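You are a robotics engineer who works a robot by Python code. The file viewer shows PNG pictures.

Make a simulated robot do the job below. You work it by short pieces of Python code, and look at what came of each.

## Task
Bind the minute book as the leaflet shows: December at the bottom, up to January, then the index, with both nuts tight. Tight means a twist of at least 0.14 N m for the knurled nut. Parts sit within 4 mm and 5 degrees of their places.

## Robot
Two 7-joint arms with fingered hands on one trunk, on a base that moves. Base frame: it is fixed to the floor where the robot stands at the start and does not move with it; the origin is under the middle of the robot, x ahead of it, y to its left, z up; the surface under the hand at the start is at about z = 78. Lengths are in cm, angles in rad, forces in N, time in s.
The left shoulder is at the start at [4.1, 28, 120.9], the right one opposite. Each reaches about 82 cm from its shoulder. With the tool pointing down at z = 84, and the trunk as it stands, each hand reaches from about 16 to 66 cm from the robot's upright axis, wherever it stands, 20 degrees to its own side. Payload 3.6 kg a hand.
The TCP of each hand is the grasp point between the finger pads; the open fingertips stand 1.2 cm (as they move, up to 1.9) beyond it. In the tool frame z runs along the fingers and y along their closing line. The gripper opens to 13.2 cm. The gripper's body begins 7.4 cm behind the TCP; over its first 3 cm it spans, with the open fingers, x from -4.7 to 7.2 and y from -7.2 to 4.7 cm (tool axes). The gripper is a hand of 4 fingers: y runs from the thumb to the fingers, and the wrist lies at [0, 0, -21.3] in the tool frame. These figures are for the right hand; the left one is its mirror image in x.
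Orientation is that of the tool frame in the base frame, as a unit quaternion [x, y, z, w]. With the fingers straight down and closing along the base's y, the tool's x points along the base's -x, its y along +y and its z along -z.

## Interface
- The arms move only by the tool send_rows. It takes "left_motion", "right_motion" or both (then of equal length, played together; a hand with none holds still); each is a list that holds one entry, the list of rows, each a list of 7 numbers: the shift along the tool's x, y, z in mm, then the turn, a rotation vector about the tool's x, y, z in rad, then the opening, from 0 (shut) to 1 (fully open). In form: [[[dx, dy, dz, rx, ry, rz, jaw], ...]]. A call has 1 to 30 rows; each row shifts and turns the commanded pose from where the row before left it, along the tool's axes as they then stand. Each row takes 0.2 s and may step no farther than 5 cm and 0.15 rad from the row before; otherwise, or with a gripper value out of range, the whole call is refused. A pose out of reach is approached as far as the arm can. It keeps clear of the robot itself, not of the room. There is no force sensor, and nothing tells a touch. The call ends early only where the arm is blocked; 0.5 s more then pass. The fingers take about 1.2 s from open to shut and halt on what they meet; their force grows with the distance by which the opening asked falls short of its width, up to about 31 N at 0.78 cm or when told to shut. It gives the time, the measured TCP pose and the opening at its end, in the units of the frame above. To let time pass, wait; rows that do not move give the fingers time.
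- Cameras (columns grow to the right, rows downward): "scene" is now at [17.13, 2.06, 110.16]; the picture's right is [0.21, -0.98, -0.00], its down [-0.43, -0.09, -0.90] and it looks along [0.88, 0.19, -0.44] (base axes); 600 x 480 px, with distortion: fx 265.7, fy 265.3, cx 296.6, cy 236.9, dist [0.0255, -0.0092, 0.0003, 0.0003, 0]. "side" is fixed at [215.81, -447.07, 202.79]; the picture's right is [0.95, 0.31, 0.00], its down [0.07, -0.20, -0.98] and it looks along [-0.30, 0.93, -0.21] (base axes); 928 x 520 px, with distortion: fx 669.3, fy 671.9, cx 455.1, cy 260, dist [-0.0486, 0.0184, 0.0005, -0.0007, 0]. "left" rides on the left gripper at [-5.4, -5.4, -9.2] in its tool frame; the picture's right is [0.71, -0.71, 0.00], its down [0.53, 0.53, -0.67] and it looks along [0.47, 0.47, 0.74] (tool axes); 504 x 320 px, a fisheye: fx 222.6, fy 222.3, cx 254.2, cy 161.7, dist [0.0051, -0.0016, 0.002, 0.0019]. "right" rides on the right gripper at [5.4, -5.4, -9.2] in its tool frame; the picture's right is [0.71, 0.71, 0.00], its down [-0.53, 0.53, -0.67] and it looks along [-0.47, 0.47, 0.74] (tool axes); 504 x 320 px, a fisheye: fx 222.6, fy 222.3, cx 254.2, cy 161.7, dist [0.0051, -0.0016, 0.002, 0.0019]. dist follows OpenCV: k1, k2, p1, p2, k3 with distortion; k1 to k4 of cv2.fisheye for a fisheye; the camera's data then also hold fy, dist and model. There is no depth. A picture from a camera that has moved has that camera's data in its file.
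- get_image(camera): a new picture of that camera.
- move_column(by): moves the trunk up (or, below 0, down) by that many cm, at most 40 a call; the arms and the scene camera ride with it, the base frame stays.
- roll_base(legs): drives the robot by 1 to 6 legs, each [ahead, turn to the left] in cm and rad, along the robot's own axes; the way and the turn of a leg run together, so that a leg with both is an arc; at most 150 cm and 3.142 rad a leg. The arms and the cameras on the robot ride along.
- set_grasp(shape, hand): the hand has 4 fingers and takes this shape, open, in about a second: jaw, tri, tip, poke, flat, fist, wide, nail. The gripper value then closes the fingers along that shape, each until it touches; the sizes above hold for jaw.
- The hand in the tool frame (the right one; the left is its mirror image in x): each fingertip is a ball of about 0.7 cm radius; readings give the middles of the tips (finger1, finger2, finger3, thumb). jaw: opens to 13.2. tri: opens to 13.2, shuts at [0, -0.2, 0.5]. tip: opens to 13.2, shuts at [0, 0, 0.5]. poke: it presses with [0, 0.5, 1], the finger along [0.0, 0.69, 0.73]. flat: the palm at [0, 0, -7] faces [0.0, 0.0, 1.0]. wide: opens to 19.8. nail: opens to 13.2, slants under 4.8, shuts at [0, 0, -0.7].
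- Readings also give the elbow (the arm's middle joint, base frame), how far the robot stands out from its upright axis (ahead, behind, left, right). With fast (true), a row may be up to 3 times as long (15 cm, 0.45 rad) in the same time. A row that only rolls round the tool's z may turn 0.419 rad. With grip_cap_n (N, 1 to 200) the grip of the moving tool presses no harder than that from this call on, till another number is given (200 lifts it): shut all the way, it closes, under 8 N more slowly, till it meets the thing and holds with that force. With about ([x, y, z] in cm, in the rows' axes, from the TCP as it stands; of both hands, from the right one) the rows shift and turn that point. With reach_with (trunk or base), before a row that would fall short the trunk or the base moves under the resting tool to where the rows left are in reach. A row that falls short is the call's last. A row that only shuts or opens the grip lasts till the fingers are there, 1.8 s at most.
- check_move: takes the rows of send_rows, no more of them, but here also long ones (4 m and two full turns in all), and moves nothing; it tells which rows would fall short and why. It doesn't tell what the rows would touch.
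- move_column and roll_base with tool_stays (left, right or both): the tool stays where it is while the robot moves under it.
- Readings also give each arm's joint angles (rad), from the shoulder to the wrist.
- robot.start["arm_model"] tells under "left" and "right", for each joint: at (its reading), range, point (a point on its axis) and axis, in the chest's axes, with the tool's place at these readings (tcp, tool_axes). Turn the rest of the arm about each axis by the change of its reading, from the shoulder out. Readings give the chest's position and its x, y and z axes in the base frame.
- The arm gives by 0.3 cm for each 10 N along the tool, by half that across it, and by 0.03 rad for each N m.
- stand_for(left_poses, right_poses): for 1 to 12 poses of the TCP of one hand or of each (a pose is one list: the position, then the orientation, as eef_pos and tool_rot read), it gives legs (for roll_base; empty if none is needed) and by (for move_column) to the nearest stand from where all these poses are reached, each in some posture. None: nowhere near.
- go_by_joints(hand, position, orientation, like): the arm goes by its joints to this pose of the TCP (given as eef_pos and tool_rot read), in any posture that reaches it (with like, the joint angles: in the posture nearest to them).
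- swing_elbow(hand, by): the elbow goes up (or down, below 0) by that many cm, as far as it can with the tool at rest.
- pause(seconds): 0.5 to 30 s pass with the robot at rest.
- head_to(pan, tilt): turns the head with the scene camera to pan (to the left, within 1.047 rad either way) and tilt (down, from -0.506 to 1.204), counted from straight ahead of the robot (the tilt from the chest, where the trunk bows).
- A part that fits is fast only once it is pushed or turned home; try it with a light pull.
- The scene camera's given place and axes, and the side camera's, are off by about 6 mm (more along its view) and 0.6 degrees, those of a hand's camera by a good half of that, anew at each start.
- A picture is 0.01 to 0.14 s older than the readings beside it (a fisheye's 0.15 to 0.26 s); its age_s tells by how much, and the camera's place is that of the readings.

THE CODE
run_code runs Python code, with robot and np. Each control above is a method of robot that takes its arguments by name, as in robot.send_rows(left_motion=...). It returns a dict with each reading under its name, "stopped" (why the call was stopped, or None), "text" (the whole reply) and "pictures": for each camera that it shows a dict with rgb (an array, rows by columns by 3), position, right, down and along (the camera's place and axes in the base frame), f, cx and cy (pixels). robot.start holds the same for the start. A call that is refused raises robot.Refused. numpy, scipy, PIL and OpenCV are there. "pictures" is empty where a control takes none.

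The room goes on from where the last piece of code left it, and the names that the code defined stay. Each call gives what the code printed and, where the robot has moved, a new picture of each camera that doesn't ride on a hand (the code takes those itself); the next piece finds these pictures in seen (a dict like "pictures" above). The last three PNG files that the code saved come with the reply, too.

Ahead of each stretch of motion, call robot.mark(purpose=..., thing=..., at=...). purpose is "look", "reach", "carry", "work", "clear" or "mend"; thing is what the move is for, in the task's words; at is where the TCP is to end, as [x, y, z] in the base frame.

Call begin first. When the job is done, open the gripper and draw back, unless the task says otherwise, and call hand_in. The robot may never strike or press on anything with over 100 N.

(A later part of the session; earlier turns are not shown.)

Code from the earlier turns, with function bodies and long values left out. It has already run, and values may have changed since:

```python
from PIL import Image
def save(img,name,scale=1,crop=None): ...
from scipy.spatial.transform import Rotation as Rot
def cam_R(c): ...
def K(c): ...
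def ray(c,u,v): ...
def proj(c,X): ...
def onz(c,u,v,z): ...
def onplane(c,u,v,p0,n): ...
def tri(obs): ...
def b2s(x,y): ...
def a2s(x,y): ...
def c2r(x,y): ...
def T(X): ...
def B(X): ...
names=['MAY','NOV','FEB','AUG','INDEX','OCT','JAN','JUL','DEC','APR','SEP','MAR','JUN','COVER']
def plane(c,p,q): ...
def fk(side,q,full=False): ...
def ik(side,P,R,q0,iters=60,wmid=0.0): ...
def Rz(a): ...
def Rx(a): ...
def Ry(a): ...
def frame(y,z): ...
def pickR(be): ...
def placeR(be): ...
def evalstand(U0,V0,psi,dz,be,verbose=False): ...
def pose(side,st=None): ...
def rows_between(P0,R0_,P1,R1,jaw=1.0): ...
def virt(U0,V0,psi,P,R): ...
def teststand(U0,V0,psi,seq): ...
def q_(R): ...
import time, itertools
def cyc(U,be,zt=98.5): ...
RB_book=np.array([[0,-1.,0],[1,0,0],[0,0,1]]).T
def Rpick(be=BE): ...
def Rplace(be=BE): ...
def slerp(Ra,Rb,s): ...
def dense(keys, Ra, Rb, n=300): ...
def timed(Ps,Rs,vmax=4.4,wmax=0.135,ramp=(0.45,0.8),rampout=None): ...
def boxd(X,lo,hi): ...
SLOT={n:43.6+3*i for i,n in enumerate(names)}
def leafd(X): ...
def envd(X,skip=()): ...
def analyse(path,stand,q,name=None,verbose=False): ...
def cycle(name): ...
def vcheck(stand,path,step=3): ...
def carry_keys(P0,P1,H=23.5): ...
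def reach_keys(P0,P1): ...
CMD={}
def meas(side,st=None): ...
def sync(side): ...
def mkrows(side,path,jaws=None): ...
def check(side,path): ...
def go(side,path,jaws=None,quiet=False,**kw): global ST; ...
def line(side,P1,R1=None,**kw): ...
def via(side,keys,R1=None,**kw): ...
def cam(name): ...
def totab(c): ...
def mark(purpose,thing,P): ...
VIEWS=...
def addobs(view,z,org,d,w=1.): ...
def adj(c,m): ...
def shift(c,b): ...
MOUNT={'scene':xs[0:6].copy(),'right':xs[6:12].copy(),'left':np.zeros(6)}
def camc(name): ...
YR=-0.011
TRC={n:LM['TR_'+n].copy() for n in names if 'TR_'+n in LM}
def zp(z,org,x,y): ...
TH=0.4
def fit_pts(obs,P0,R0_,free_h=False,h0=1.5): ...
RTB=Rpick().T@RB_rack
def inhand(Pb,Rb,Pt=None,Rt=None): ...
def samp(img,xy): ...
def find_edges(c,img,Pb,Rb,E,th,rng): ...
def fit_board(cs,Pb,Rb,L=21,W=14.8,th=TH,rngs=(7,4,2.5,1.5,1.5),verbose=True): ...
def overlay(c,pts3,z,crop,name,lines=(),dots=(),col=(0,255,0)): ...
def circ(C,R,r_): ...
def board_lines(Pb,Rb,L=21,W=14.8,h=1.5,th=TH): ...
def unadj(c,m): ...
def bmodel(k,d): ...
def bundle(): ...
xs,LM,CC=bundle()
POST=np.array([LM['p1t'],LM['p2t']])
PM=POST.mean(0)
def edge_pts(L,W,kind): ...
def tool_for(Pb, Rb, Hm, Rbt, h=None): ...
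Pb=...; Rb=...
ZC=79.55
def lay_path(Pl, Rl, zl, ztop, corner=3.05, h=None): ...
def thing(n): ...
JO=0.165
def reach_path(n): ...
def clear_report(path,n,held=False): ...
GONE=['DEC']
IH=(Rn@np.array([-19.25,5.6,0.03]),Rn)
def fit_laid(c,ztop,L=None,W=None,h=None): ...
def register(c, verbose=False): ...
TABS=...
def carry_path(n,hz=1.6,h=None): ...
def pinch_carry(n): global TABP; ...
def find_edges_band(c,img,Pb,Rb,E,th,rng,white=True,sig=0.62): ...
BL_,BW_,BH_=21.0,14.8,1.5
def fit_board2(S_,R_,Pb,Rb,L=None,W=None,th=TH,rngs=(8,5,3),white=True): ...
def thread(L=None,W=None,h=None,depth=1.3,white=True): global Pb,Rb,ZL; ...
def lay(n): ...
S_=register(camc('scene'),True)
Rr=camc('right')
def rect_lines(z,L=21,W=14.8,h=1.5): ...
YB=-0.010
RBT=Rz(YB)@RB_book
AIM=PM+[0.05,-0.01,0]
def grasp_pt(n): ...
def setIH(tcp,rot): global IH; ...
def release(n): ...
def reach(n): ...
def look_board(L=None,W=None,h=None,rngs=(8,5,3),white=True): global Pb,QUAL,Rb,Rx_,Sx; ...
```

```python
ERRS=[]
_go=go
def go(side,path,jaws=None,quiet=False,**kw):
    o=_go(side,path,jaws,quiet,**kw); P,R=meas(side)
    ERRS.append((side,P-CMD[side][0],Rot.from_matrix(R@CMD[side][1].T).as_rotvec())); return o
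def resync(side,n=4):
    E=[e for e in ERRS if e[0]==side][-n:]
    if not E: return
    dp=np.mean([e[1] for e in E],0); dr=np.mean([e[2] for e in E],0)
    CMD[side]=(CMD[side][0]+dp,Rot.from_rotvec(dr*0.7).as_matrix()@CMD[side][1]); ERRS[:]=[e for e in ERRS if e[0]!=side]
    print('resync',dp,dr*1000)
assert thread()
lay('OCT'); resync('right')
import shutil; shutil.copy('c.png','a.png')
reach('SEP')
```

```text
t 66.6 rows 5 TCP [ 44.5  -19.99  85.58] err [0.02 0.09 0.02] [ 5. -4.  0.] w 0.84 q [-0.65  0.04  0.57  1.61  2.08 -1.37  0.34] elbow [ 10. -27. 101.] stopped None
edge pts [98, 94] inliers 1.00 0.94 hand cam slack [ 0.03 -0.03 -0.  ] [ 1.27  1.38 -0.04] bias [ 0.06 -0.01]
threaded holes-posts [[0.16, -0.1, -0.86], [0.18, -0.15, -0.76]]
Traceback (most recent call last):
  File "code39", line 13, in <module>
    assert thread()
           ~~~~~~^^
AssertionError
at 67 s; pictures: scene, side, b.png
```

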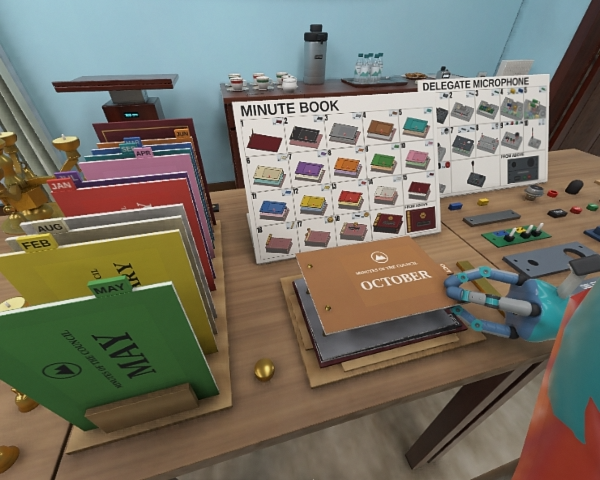

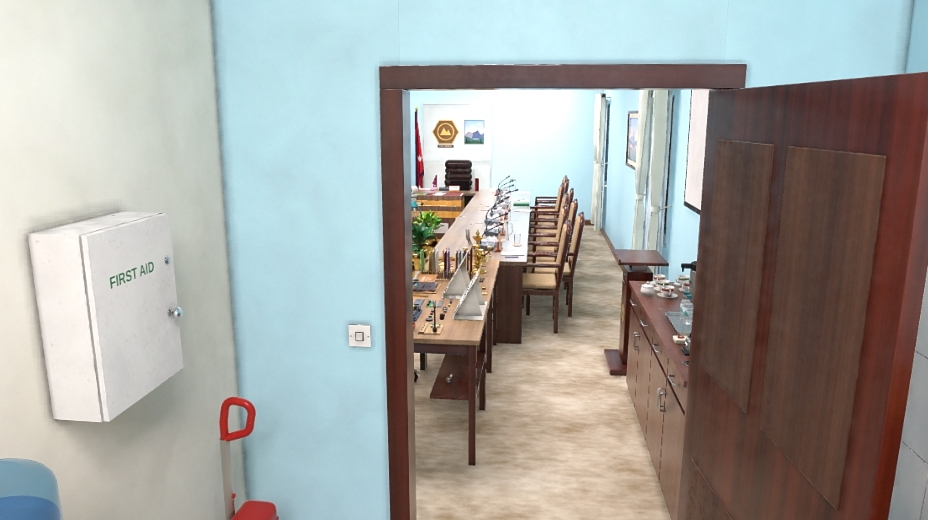

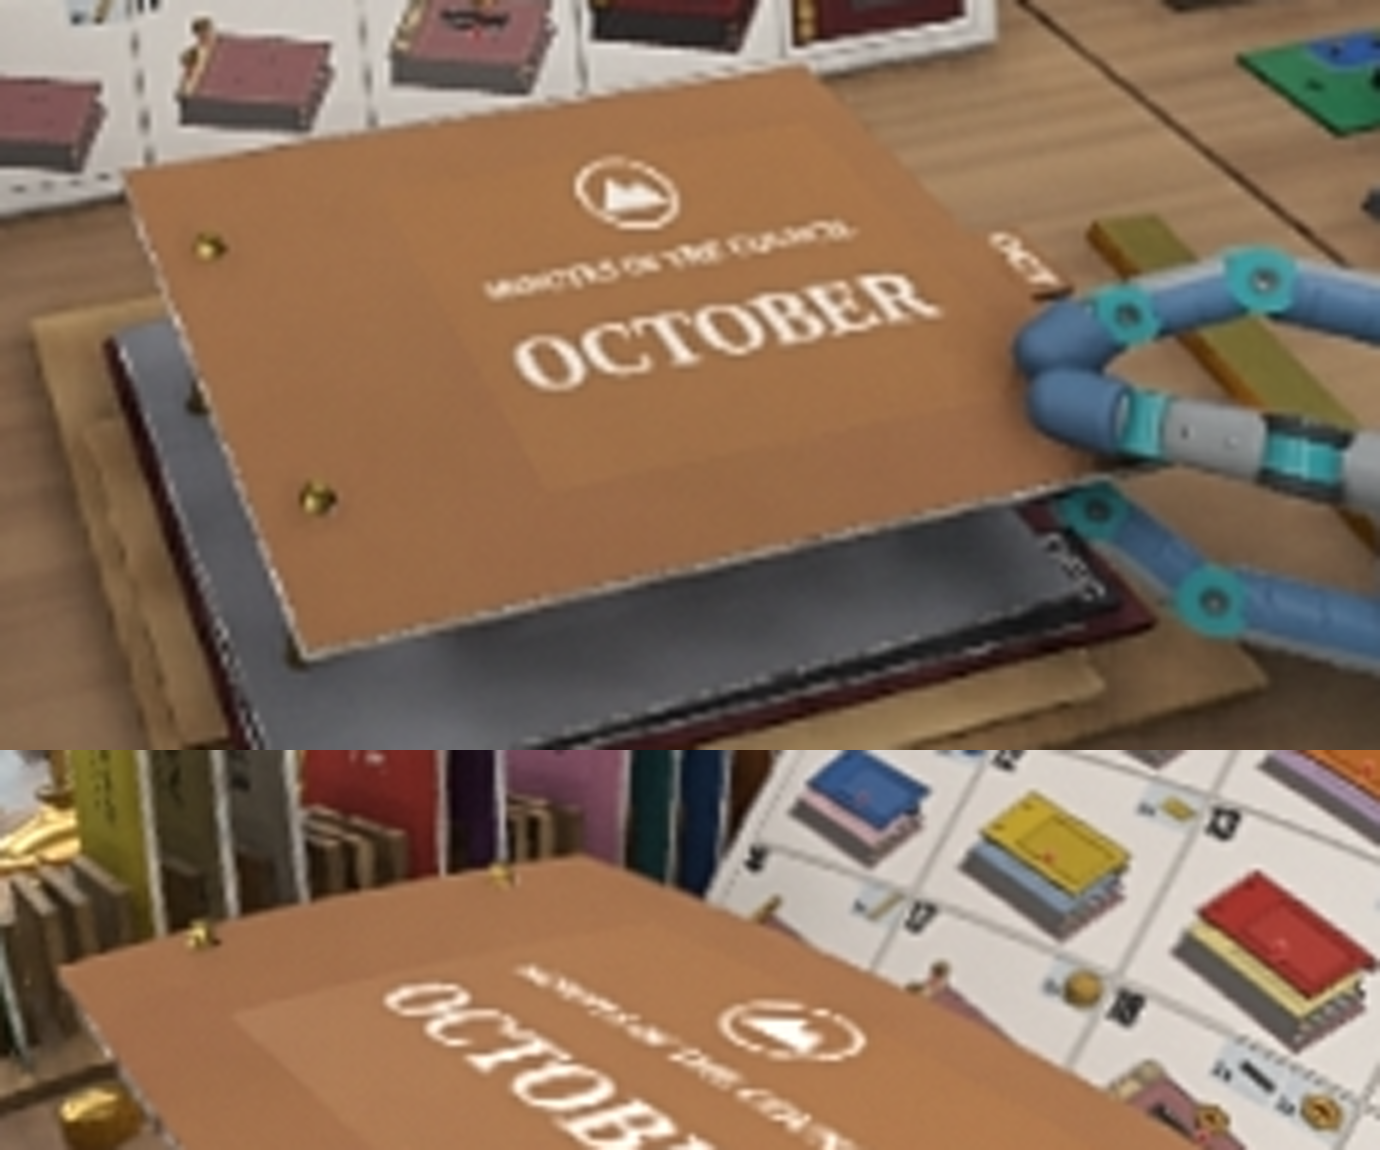

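```python
def tool_for(Pb,Rb,Hm,Rbt,h=None,wm=0.65):
    h=BH_ if h is None else h
    Pc,Rc=CMD['right']; Pm,Rm=meas('right')
    Pt=Pc+wm*(Pm-Pc); Rt=slerp(Rc,Rm,0.3); D=Rbt@Rb.T
    return np.array(Hm)+D@(Pt-(Pb+Rb@[h,0,0])),D@Rt
def lay(n,h=None,corner=3.05,rel=True):
    h=h or BH_
    zt=ZC+0.4*len(GONE); Pl,Rl=CMD['right']
    off=(Pb+Rb@[h,0,0]-AIM-[0.04,0,0])*[1,1,0]*0.8
    path=[(p-off,r_) for p,r_ in lay_path(Pl,Rl,ZL,zt,corner)]
    if np.linalg.norm(off)>0.1: path=[(Pl-off-[0,0,0.2],Rl)]+path
    go('right',path)
    time.sleep(0.2); S_=camc('scene'); a=overlay(S_,[],4,(275,235,545,390),None)
    if not rel: Image.fromarray(a).save('c.png'); return
    GONE.append(n); release(n)
    time.sleep(0.2); S_=camc('scene'); b=overlay(S_,[],4,(275,235,545,390),None,rect_lines(zt+0.4))
    Image.fromarray(np.vstack([a,b])).save('c.png')
lay('OCT',rel=False)
```

```text
t 68.3 rows 5 TCP [ 44.31 -19.6   83.45] err [-0.1   0.2   0.05] [-1.  1.  1.] w 0.81 q [-0.67  0.04  0.56  1.65  1.96 -1.3   0.29] elbow [  9. -26. 101.] stopped None
at 68 s; pictures: scene, side, c.png
```

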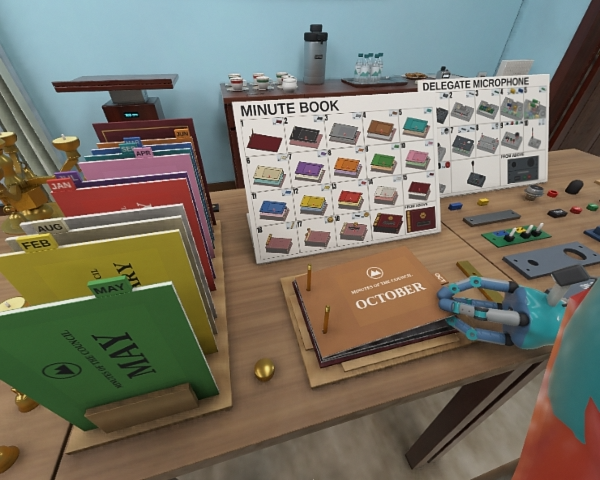

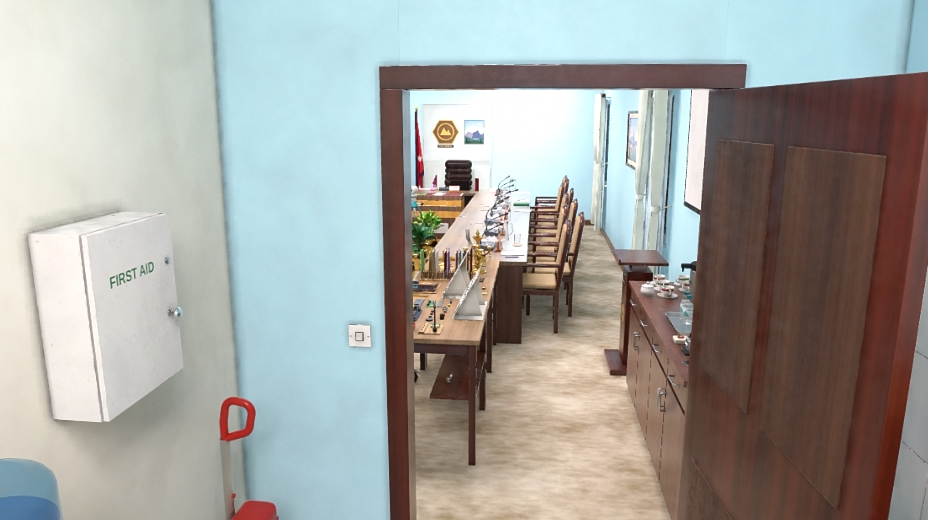

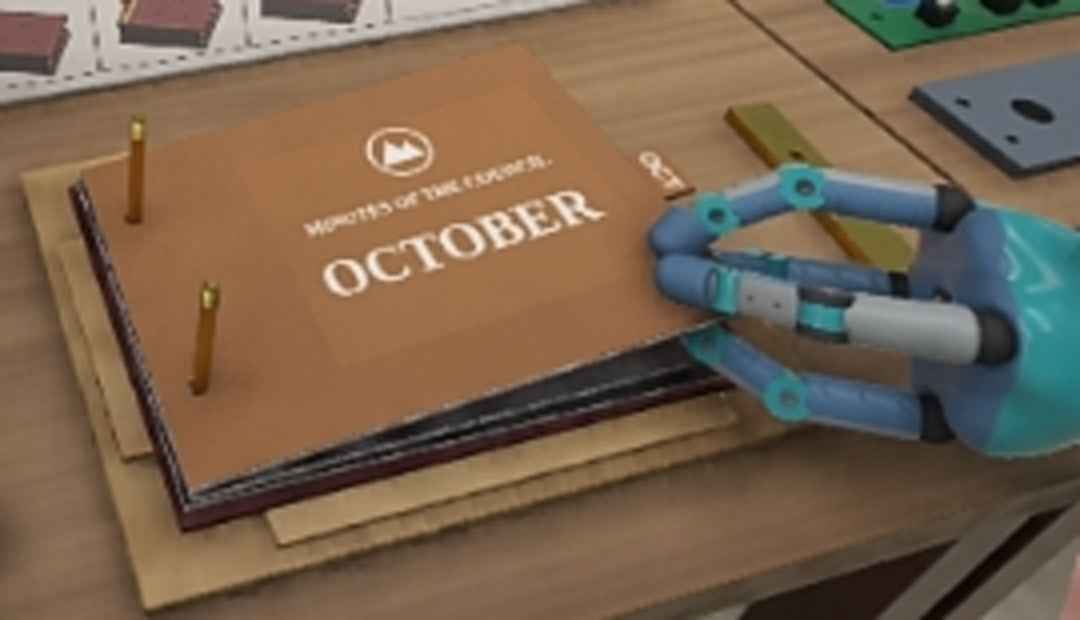

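```python
GONE.append('OCT'); release('OCT')
time.sleep(0.2); S_=register(camc('scene')); overlay(S_,[],6,(275,235,515,390),'a.png',rect_lines(ZC+1.2))
resync('right')
reach('SEP')
```

```text
t 71.3 rows 5 TCP [ 44.1  -23.9   82.84] err [-0.09  0.15 -0.06] [ 3. -2. -2.] w 2.18 q [-0.65  0.11  0.61  1.52  2.03 -1.37  0.25] elbow [ 11. -29. 101.] stopped None
resync [-0.06  0.15  0.  ] [ 2.31 -1.42 -0.18]
23 every row is in reach {'h_rack': 2.1}
t 77.1 rows 23 TCP [71.74 15.04 98.47] err [ 0.02  0.15 -0.06] [ 3.  4. -0.] w 2.18 q [ 0.84  0.58 -0.49  1.33  1.15 -1.42  0.21] elbow [ 54. -17. 112.] stopped None
at 77 s; pictures: scene, side, a.png, c.png
```

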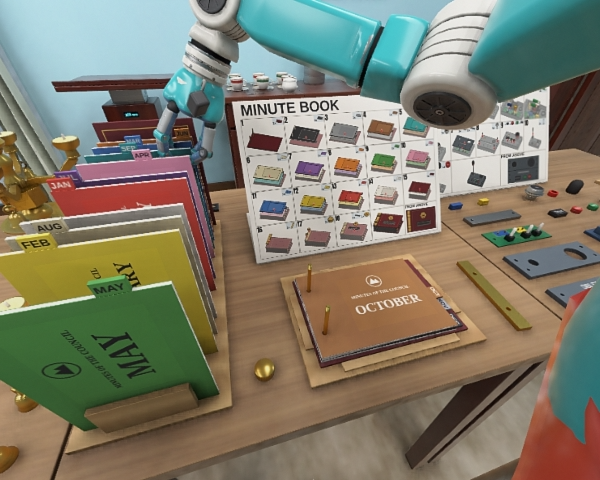

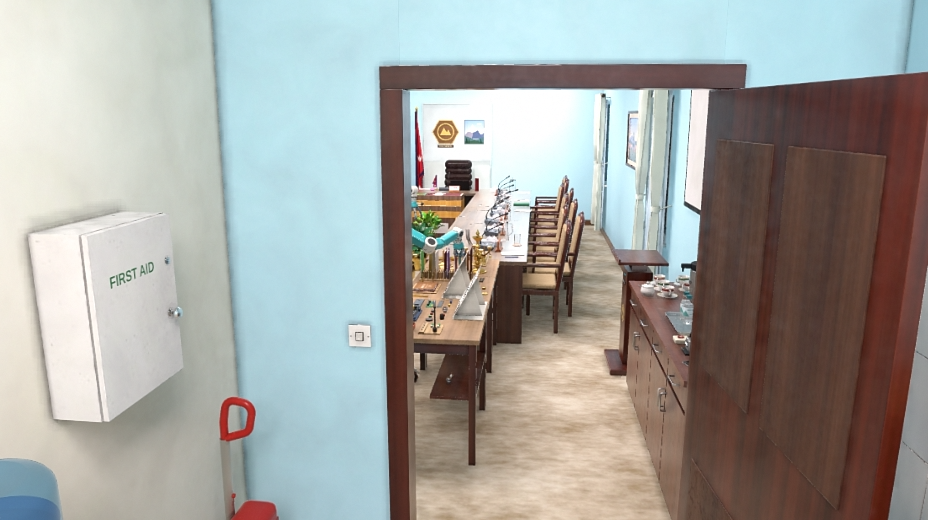

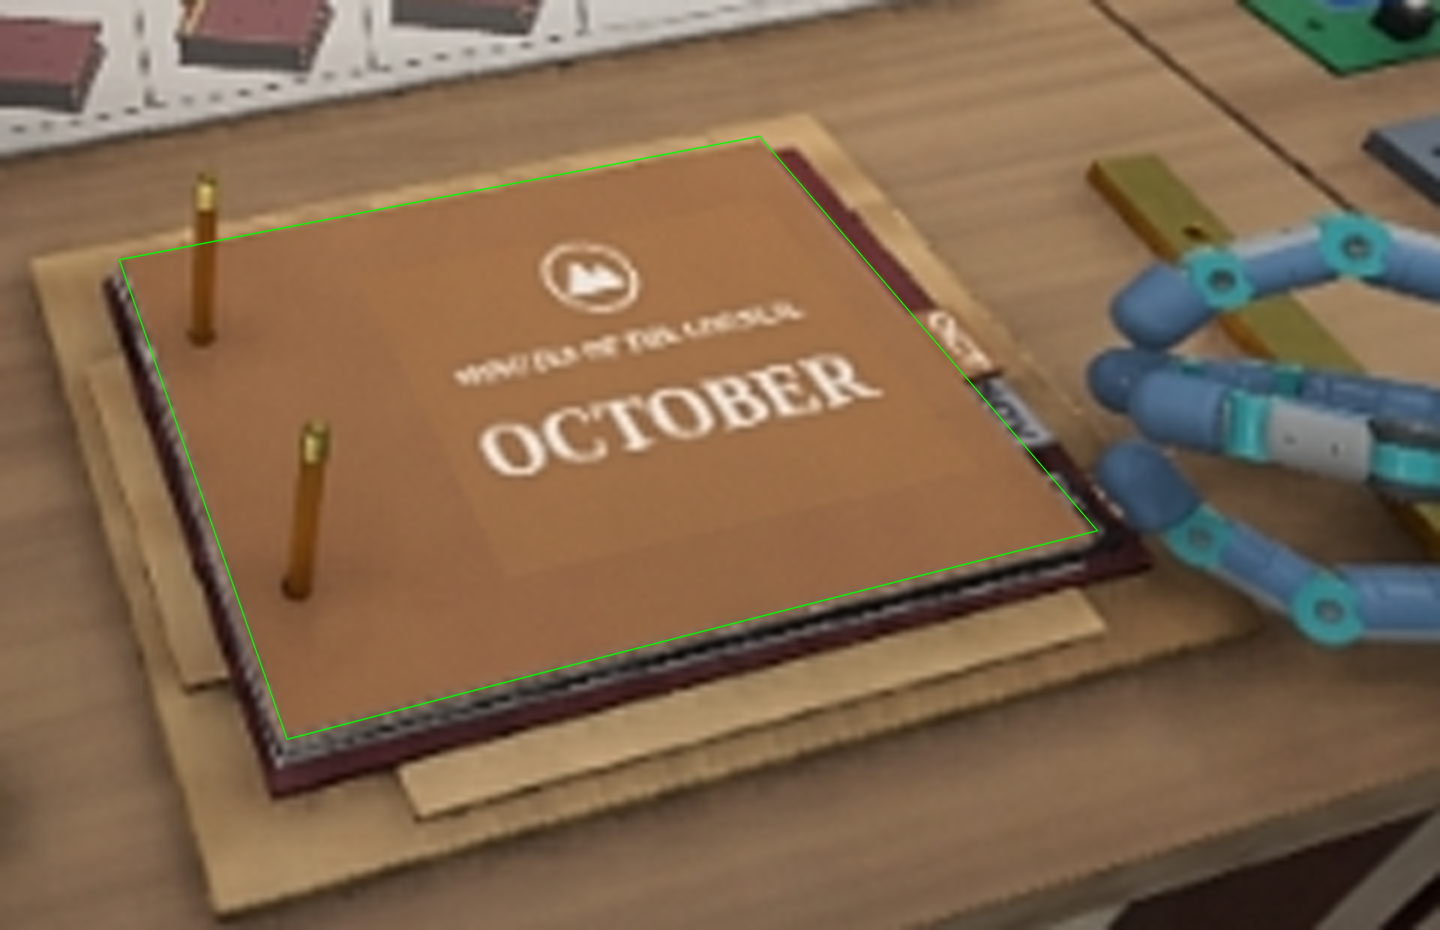

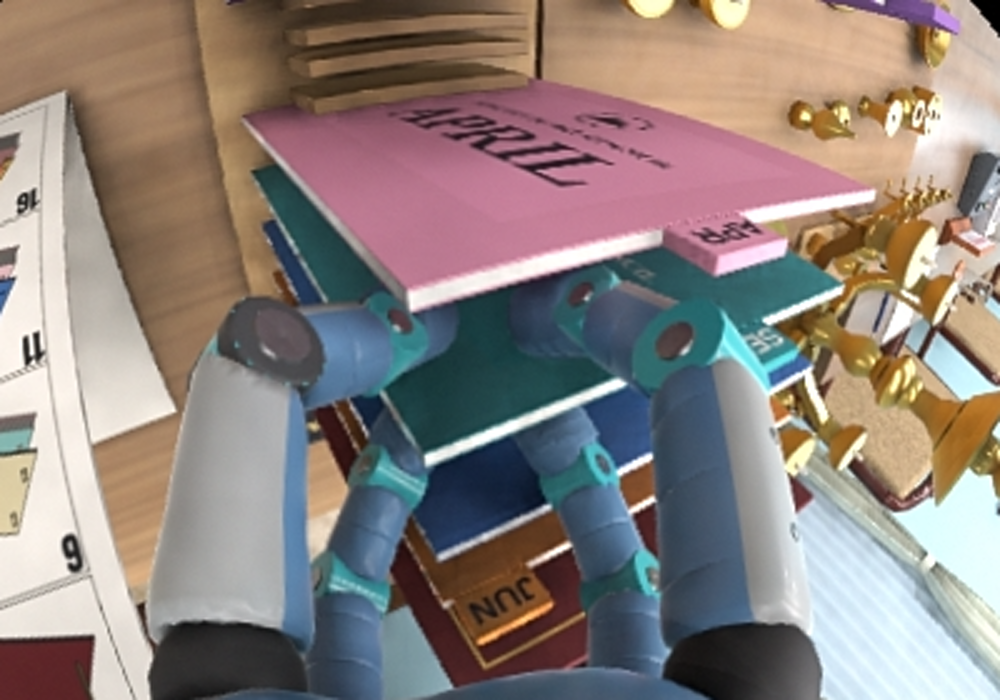

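```python
setIH([19.55,-5.65,0],[0,2.0,4.0])
def look_ok(**kw):
    look_board(**kw); h=kw.get('h') or BH_
    d=np.array([Pb+Rb@[h,s,0]-p for s,p in zip((-4,4),POST)])
    return QUAL[0]>0.88 and QUAL[1]>0.8 and QUAL[2]<0.007 and d[:,2].min()>0.5 and np.abs(d[:,:2]).max()<1.5
def bind(n,nxt):
    pinch_carry(n)
    if not look_ok(): print('LOOK: check'); return
    finish(n,nxt)
def finish(n,nxt):
    if not thread(): print('THREAD: check'); return
    finish2(n,nxt)
def finish2(n,nxt):
    lay(n); shutil.copy('c.png','b.png'); resync('right')
    if nxt: reach(nxt)
bind('SEP','AUG')
```

```text
26 every row is in reach {'h_rack': -0.9, 'b_table': 1.4, 'b_posts': 1.3, 'b_rack': 2.0}
width 0.68
t 83.8 rows 26 TCP [ 44.37 -19.72  88.56] err [0.11 0.07 0.06] [1. 4. 4.] w 0.74 q [-0.65 -0.03  0.67  1.74  2.   -1.44  0.48] elbow [  9. -25. 100.] stopped None
edge pts [94, 92] inliers 1.00 0.98 hand cam slack [ 0.06  0.   -0.01] [-0.38  1.4  -0.25] bias [-0.08 -0.07]
TCP in board [19.48 -5.62 -0.16] board rot vs nominal (about t,p,n) deg [-0.57  2.33  4.82]
holes-posts [[-0.29, -0.03, 1.85], [-0.27, 0.05, 1.79]]
t 85.8 rows 4 TCP [ 44.38 -19.86  85.41] err [-0.03 -0.18 -0.07] [-0.  4.  3.] w 0.74 q [-0.61 -0.02  0.67  1.61  1.98 -1.45  0.38] elbow [ 10. -25. 100.] stopped None
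edge pts [94, 93] inliers 1.00 0.97 hand cam slack [-0.03 -0.03  0.04] [-0.37 -1.5  -0.8 ] bias [-0.    0.11]
threaded holes-posts [[0.18, 0.06, -1.18], [0.2, 0.03, -1.21]]
t 87.2 rows 4 TCP [ 44.36 -19.46  83.75] err [ 0.03  0.07 -0.05] [ 2. -3.  4.] w 0.74 q [-0.63 -0.04  0.65  1.66  1.87 -1.38  0.33] elbow [ 10. -24. 100.] stopped None
t 89.4 rows 5 TCP [ 44.16 -23.69  83.42] err [0.05 0.1  0.12] [ 2. -3.  4.] w 2.13 q [-0.61  0.05  0.71  1.55  1.94 -1.45  0.3 ] elbow [ 11. -27. 100.] stopped None
Traceback (most recent call last):
  File "code42", line 17, in <module>
    bind('SEP','AUG')
    ~~~~^^^^^^^^^^^^^
  File "code42", line 10, in bind
    finish(n,nxt)
    ~~~~~~^^^^^^^
  File "code42", line 13, in finish
    finish2(n,nxt)
    ~~~~~~~^^^^^^^
  File "code42", line 15, in finish2
    lay(n); shutil.copy('c.png','b.png'); resync('right')
            ^^^^^^
NameError: name 'shutil' is not defined. Did you forget to import 'shutil'?
at 89 s; pictures: scene, side, a.png, b.png, c.png
```

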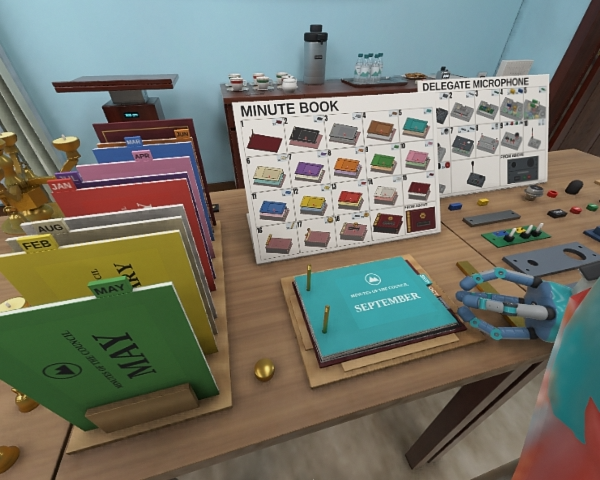

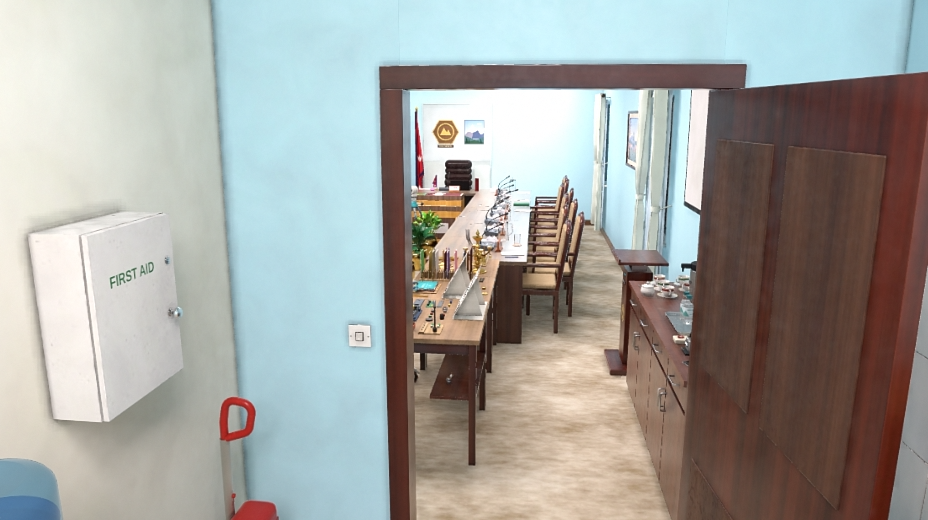

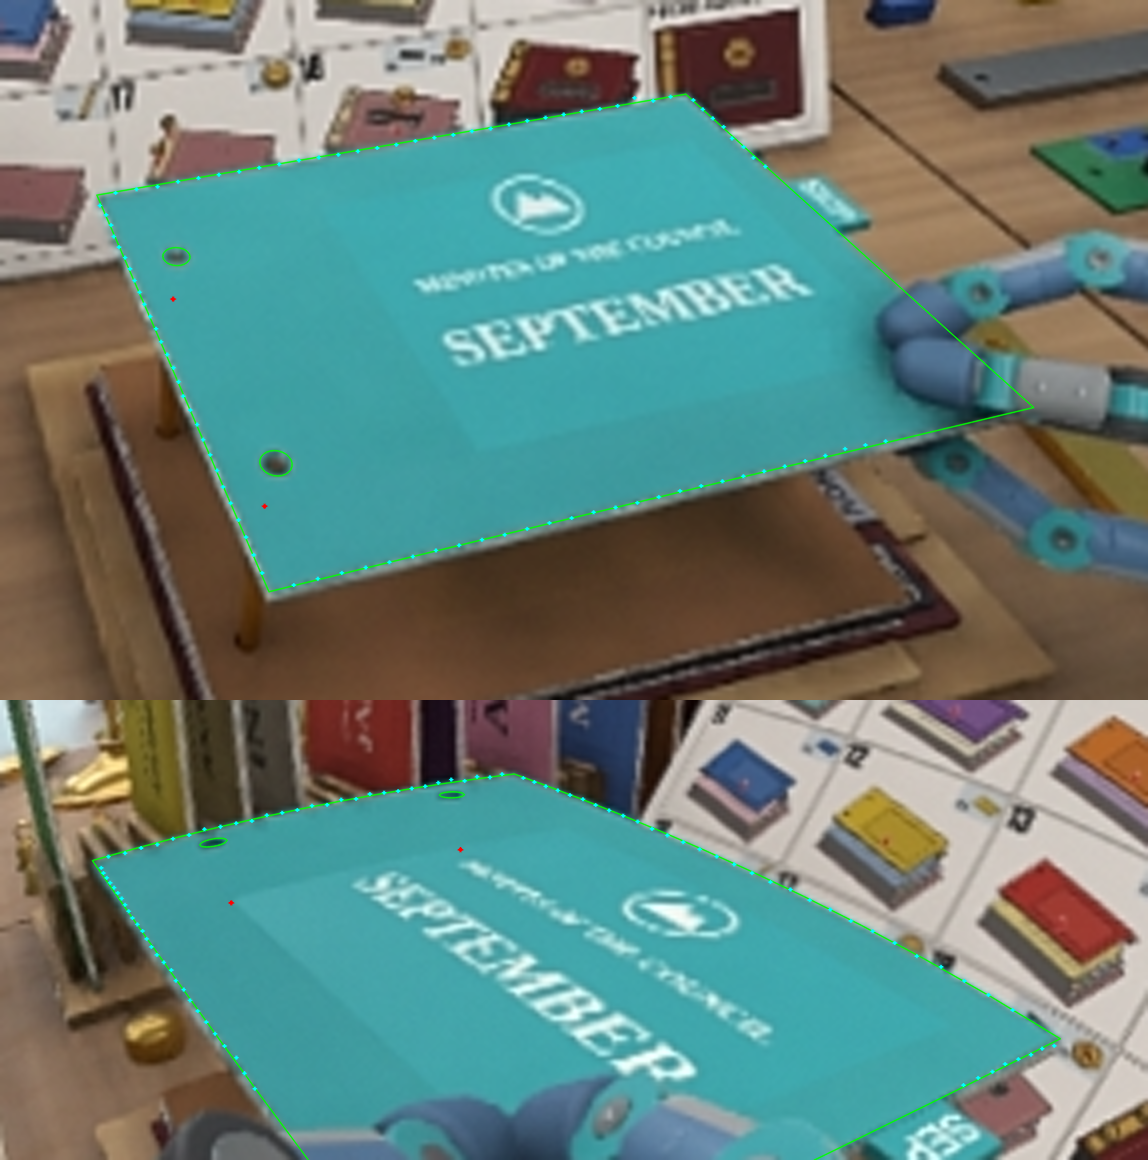

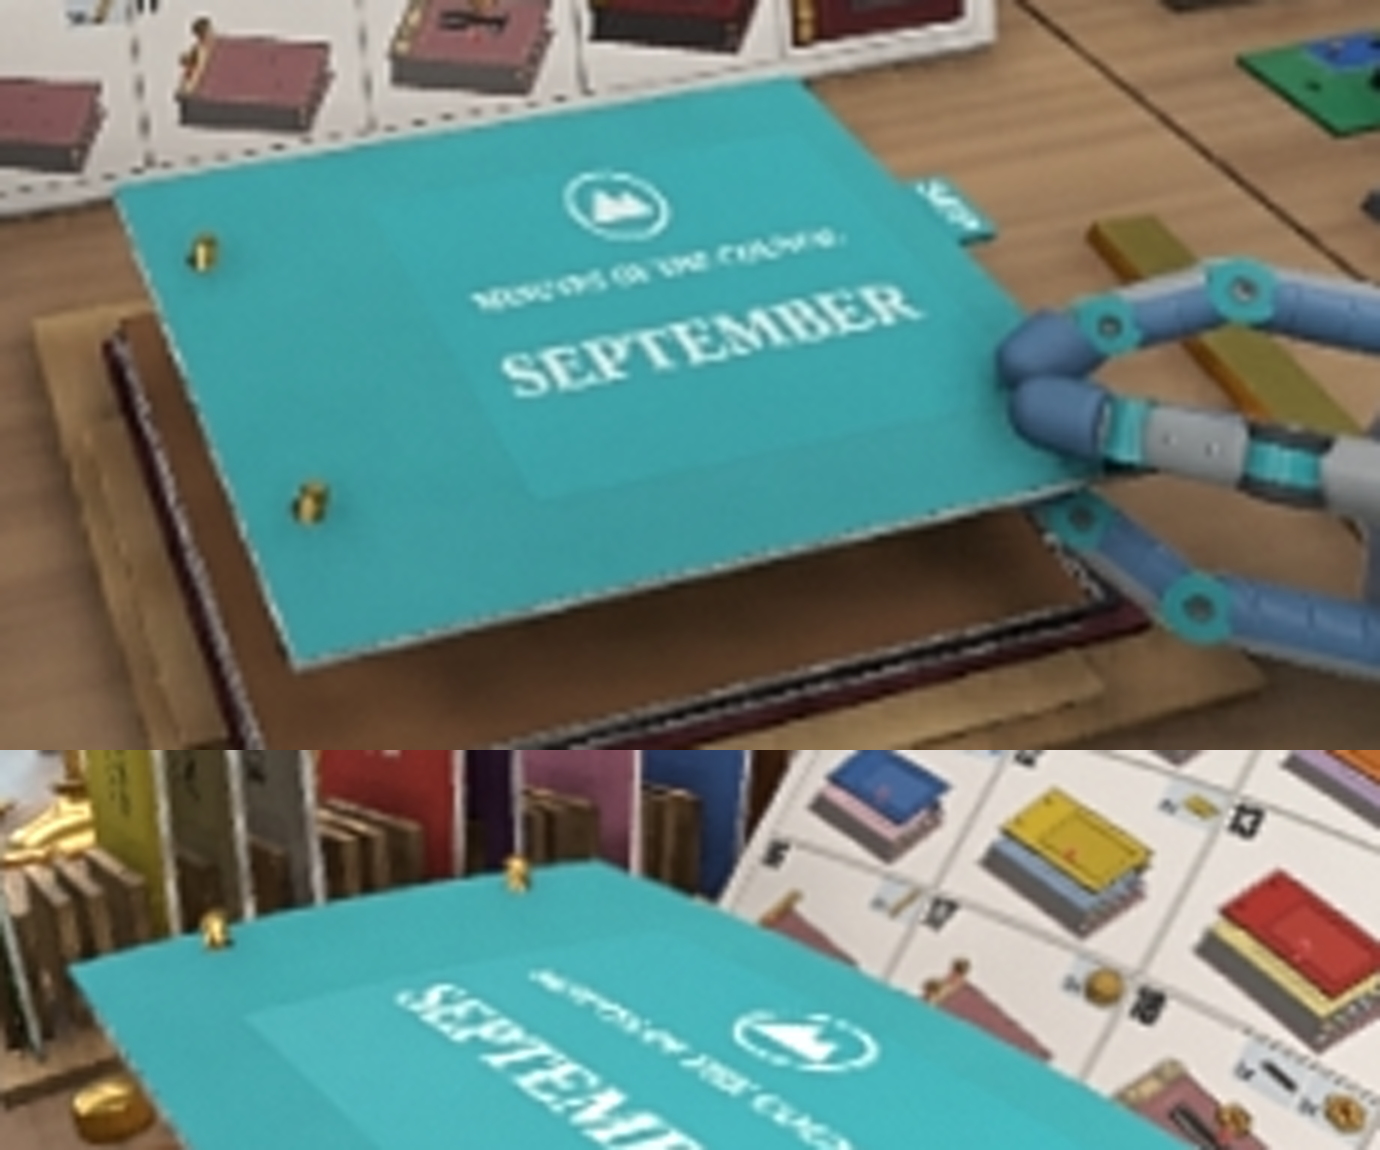

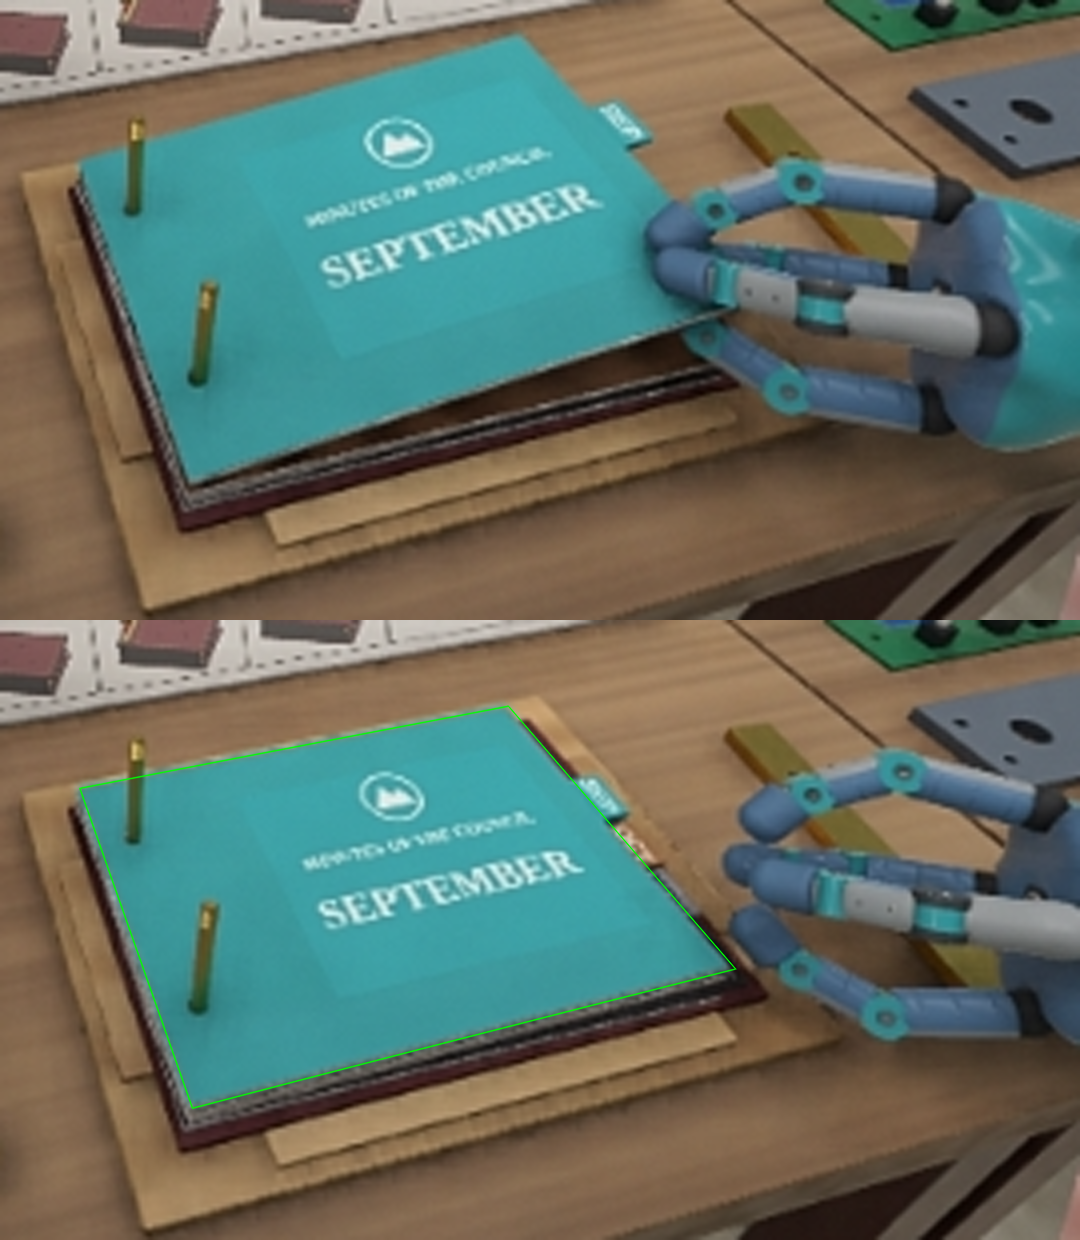

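```python
import shutil
_tf=tool_for
def tool_for(Pb,Rb,Hm,Rbt,h=None): return _tf(Pb,Rb,Hm,Rbt,h,wm=0.3)
AIM=PM+[0.03,-0.01,0]
setIH([19.5,-5.65,0],[-0.1,2.1,4.3])
resync('right'); reach('AUG')
```

```text
resync [0.04 0.02 0.01] [1.21 0.65 3.67]
22 every row is in reach {'h_rack': 2.1}
t 94.4 rows 22 TCP [51.62 14.95 98.34] err [ 0.2  -0.08 -0.19] [-2. -1. -1.] w 2.13 q [ 0.56  0.56 -0.6   2.11  0.91 -1.57  0.78] elbow [ 49. -21. 105.] stopped None
at 94 s; pictures: scene, side, c.png
```

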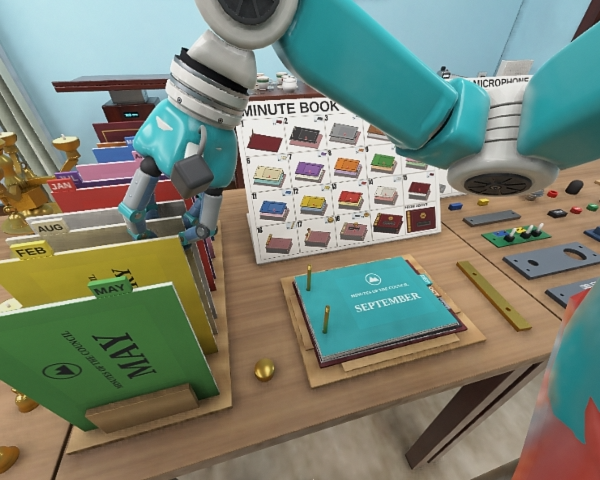

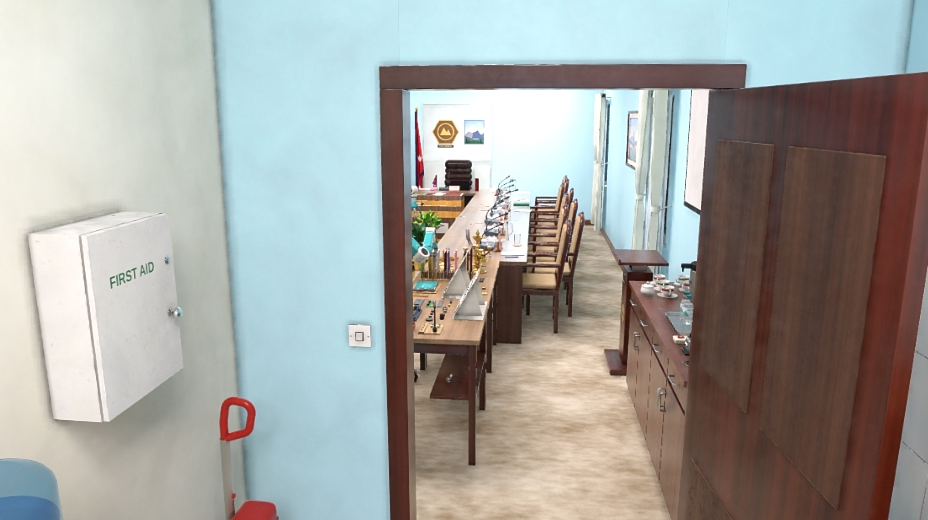

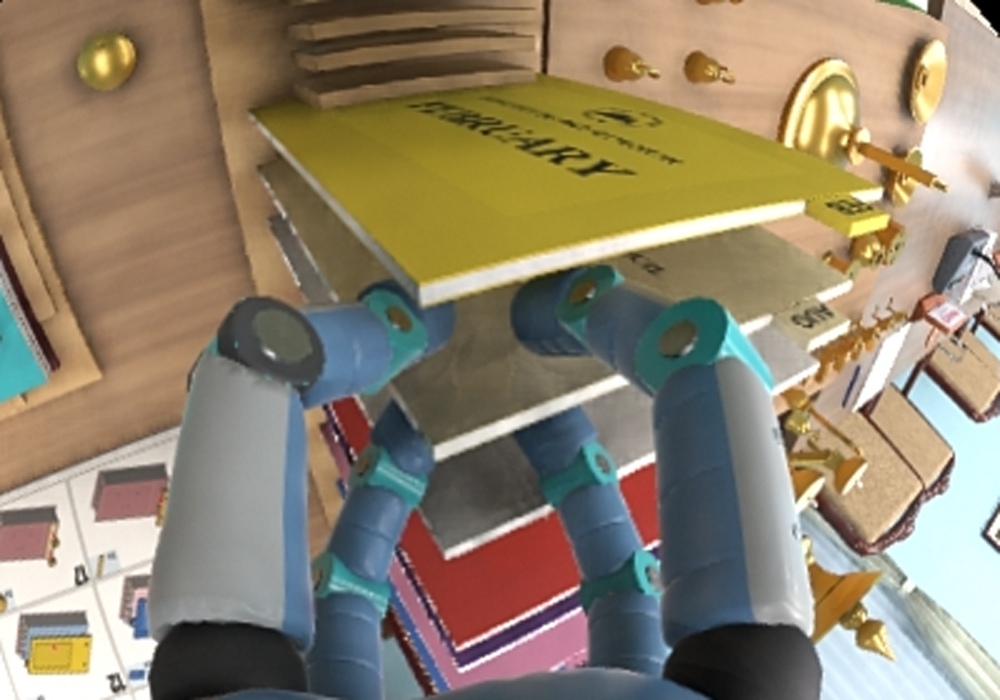

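```python
def top_U(c,n):
    # where the white top edge of a standing board lies, from the head picture
    img=c['rgb'].astype(float); us=np.arange(-0.9,0.91,0.05); V=TRC[n][1]+np.linspace(3.6 if n=='JUN' else 0.5,5.5 if n=='JUN' else 2.4,14)
    sc=[samp(img,proj(c,np.c_[np.full(14,SLOT[n]+u),V,np.full(14,100.03)])).min(1).mean() for u in us]
    sc=np.array(sc); w=np.maximum(sc-(sc.max()-0.4*(sc.max()-sc.min())),0)
    return SLOT[n]+(w@us)/w.sum()
Sref=adj(VIEWS['S3'][0],MOUNT['scene'])
print('first',{n:round(top_U(Sref,n)-SLOT[n],2) for n in names[:-1]})
print('last',{n:round(top_U(Sx,n)-SLOT[n],2) for n in names[:-1] if n not in GONE})
Rg=camc('right')
for n,p in(('FEB',(421,293)),('AUG',(436,446)),('INDEX',(446,553)),('JAN',(455,647)),('JUL',(463,672))): print(n,onz(Rg,*zp(2.5,(60,0),*p),100.03),TRC[n])
```

```text
first {'MAY': np.float64(0.07), 'NOV': np.float64(0.05), 'FEB': np.float64(0.07), 'AUG': np.float64(0.06), 'INDEX': np.float64(0.01), 'OCT': np.float64(0.04), 'JAN': np.float64(0.05), 'JUL': np.float64(0.04), 'DEC': np.float64(0.87), 'APR': np.float64(-0.5), 'SEP': np.float64(0.03), 'MAR': np.float64(0.11), 'JUN': np.float64(0.1)}
last {'MAY': np.float64(-0.62), 'FEB': np.float64(0.47), 'AUG': np.float64(0.01), 'INDEX': np.float64(-0.48), 'JAN': np.float64(0.41), 'JUL': np.float64(-0.43), 'APR': np.float64(-0.61), 'MAR': np.float64(0.41), 'JUN': np.float64(-0.11)}
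FEB [ 48.15  13.45 100.03] [ 48.5   13.26 100.03]
AUG [ 51.4   13.44 100.03] [ 51.4   13.24 100.03]
INDEX [ 55.02  13.38 100.03] [ 54.3   13.22 100.03]
JAN [ 60.59  13.25 100.03] [ 60.1   13.17 100.03]
JUL [ 63.13  13.39 100.03] [ 63.    13.15 100.03]
at 94 s; pictures: none, as the robot has not moved
```

```python
def measure_top(n):
    S_=register(camc('scene')); u=top_U(S_,n)-0.04; print(n,'top edge off by %.2f'%(u-SLOT[n])); TRC[n][0]=u
    ln=[np.linspace(TRC[n]+[0,-0.2,0],TRC[n]+[0.07,6,0],8)]
    p=proj(S_,TRC[n])[0].astype(int); return overlay(S_,[],12,(p[0]-60,p[1]-14,p[0]+30,p[1]+14),None,ln,col=(255,0,255))
def finish2(n,nxt):
    lay(n); a=np.array(Image.open('c.png')); resync('right')
    if nxt: a=np.vstack([a,measure_top(nxt)])
    Image.fromarray(a).save('b.png')
bind('AUG','JUL')
```

```text
26 every row is in reach {'h_rack': -0.9, 'b_table': 1.4, 'b_posts': 1.3, 'b_rack': 2.0}
width 0.32
t 101.8 rows 26 TCP [ 44.22 -19.7   88.4 ] err [-0.04  0.04 -0.1 ] [-5.  3. -3.] w 0.34 q [-0.67 -0.02  0.64  1.74  2.01 -1.41  0.46] elbow [  9. -25. 101.] stopped None
edge pts [89, 90] inliers 0.96 0.98 hand cam slack [ 0.04 -0.11  0.03] [ 1.65  0.76 -0.9 ] bias [0.03 0.13]
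TCP in board [19.49 -5.62 -0.01] board rot vs nominal (about t,p,n) deg [-0.29  1.31  3.44]
holes-posts [[0.24, -0.02, 1.35], [0.25, -0.18, 1.34]]
t 103.6 rows 4 TCP [ 44.28 -19.6   85.53] err [-0.02  0.13 -0.03] [-2. -3.  1.] w 0.34 q [-0.61  0.    0.64  1.6   2.02 -1.45  0.36] elbow [ 10. -25. 100.] stopped None
edge pts [90, 90] inliers 0.99 0.99 hand cam slack [ 0.08 -0.09  0.02] [3.24 1.42 0.91] bias [-0.03  0.04]
threaded holes-posts [[0.05, 0.06, -0.87], [0.07, 0.03, -0.78]]
THREAD: check
at 104 s; pictures: scene, side, a.png, b.png
```

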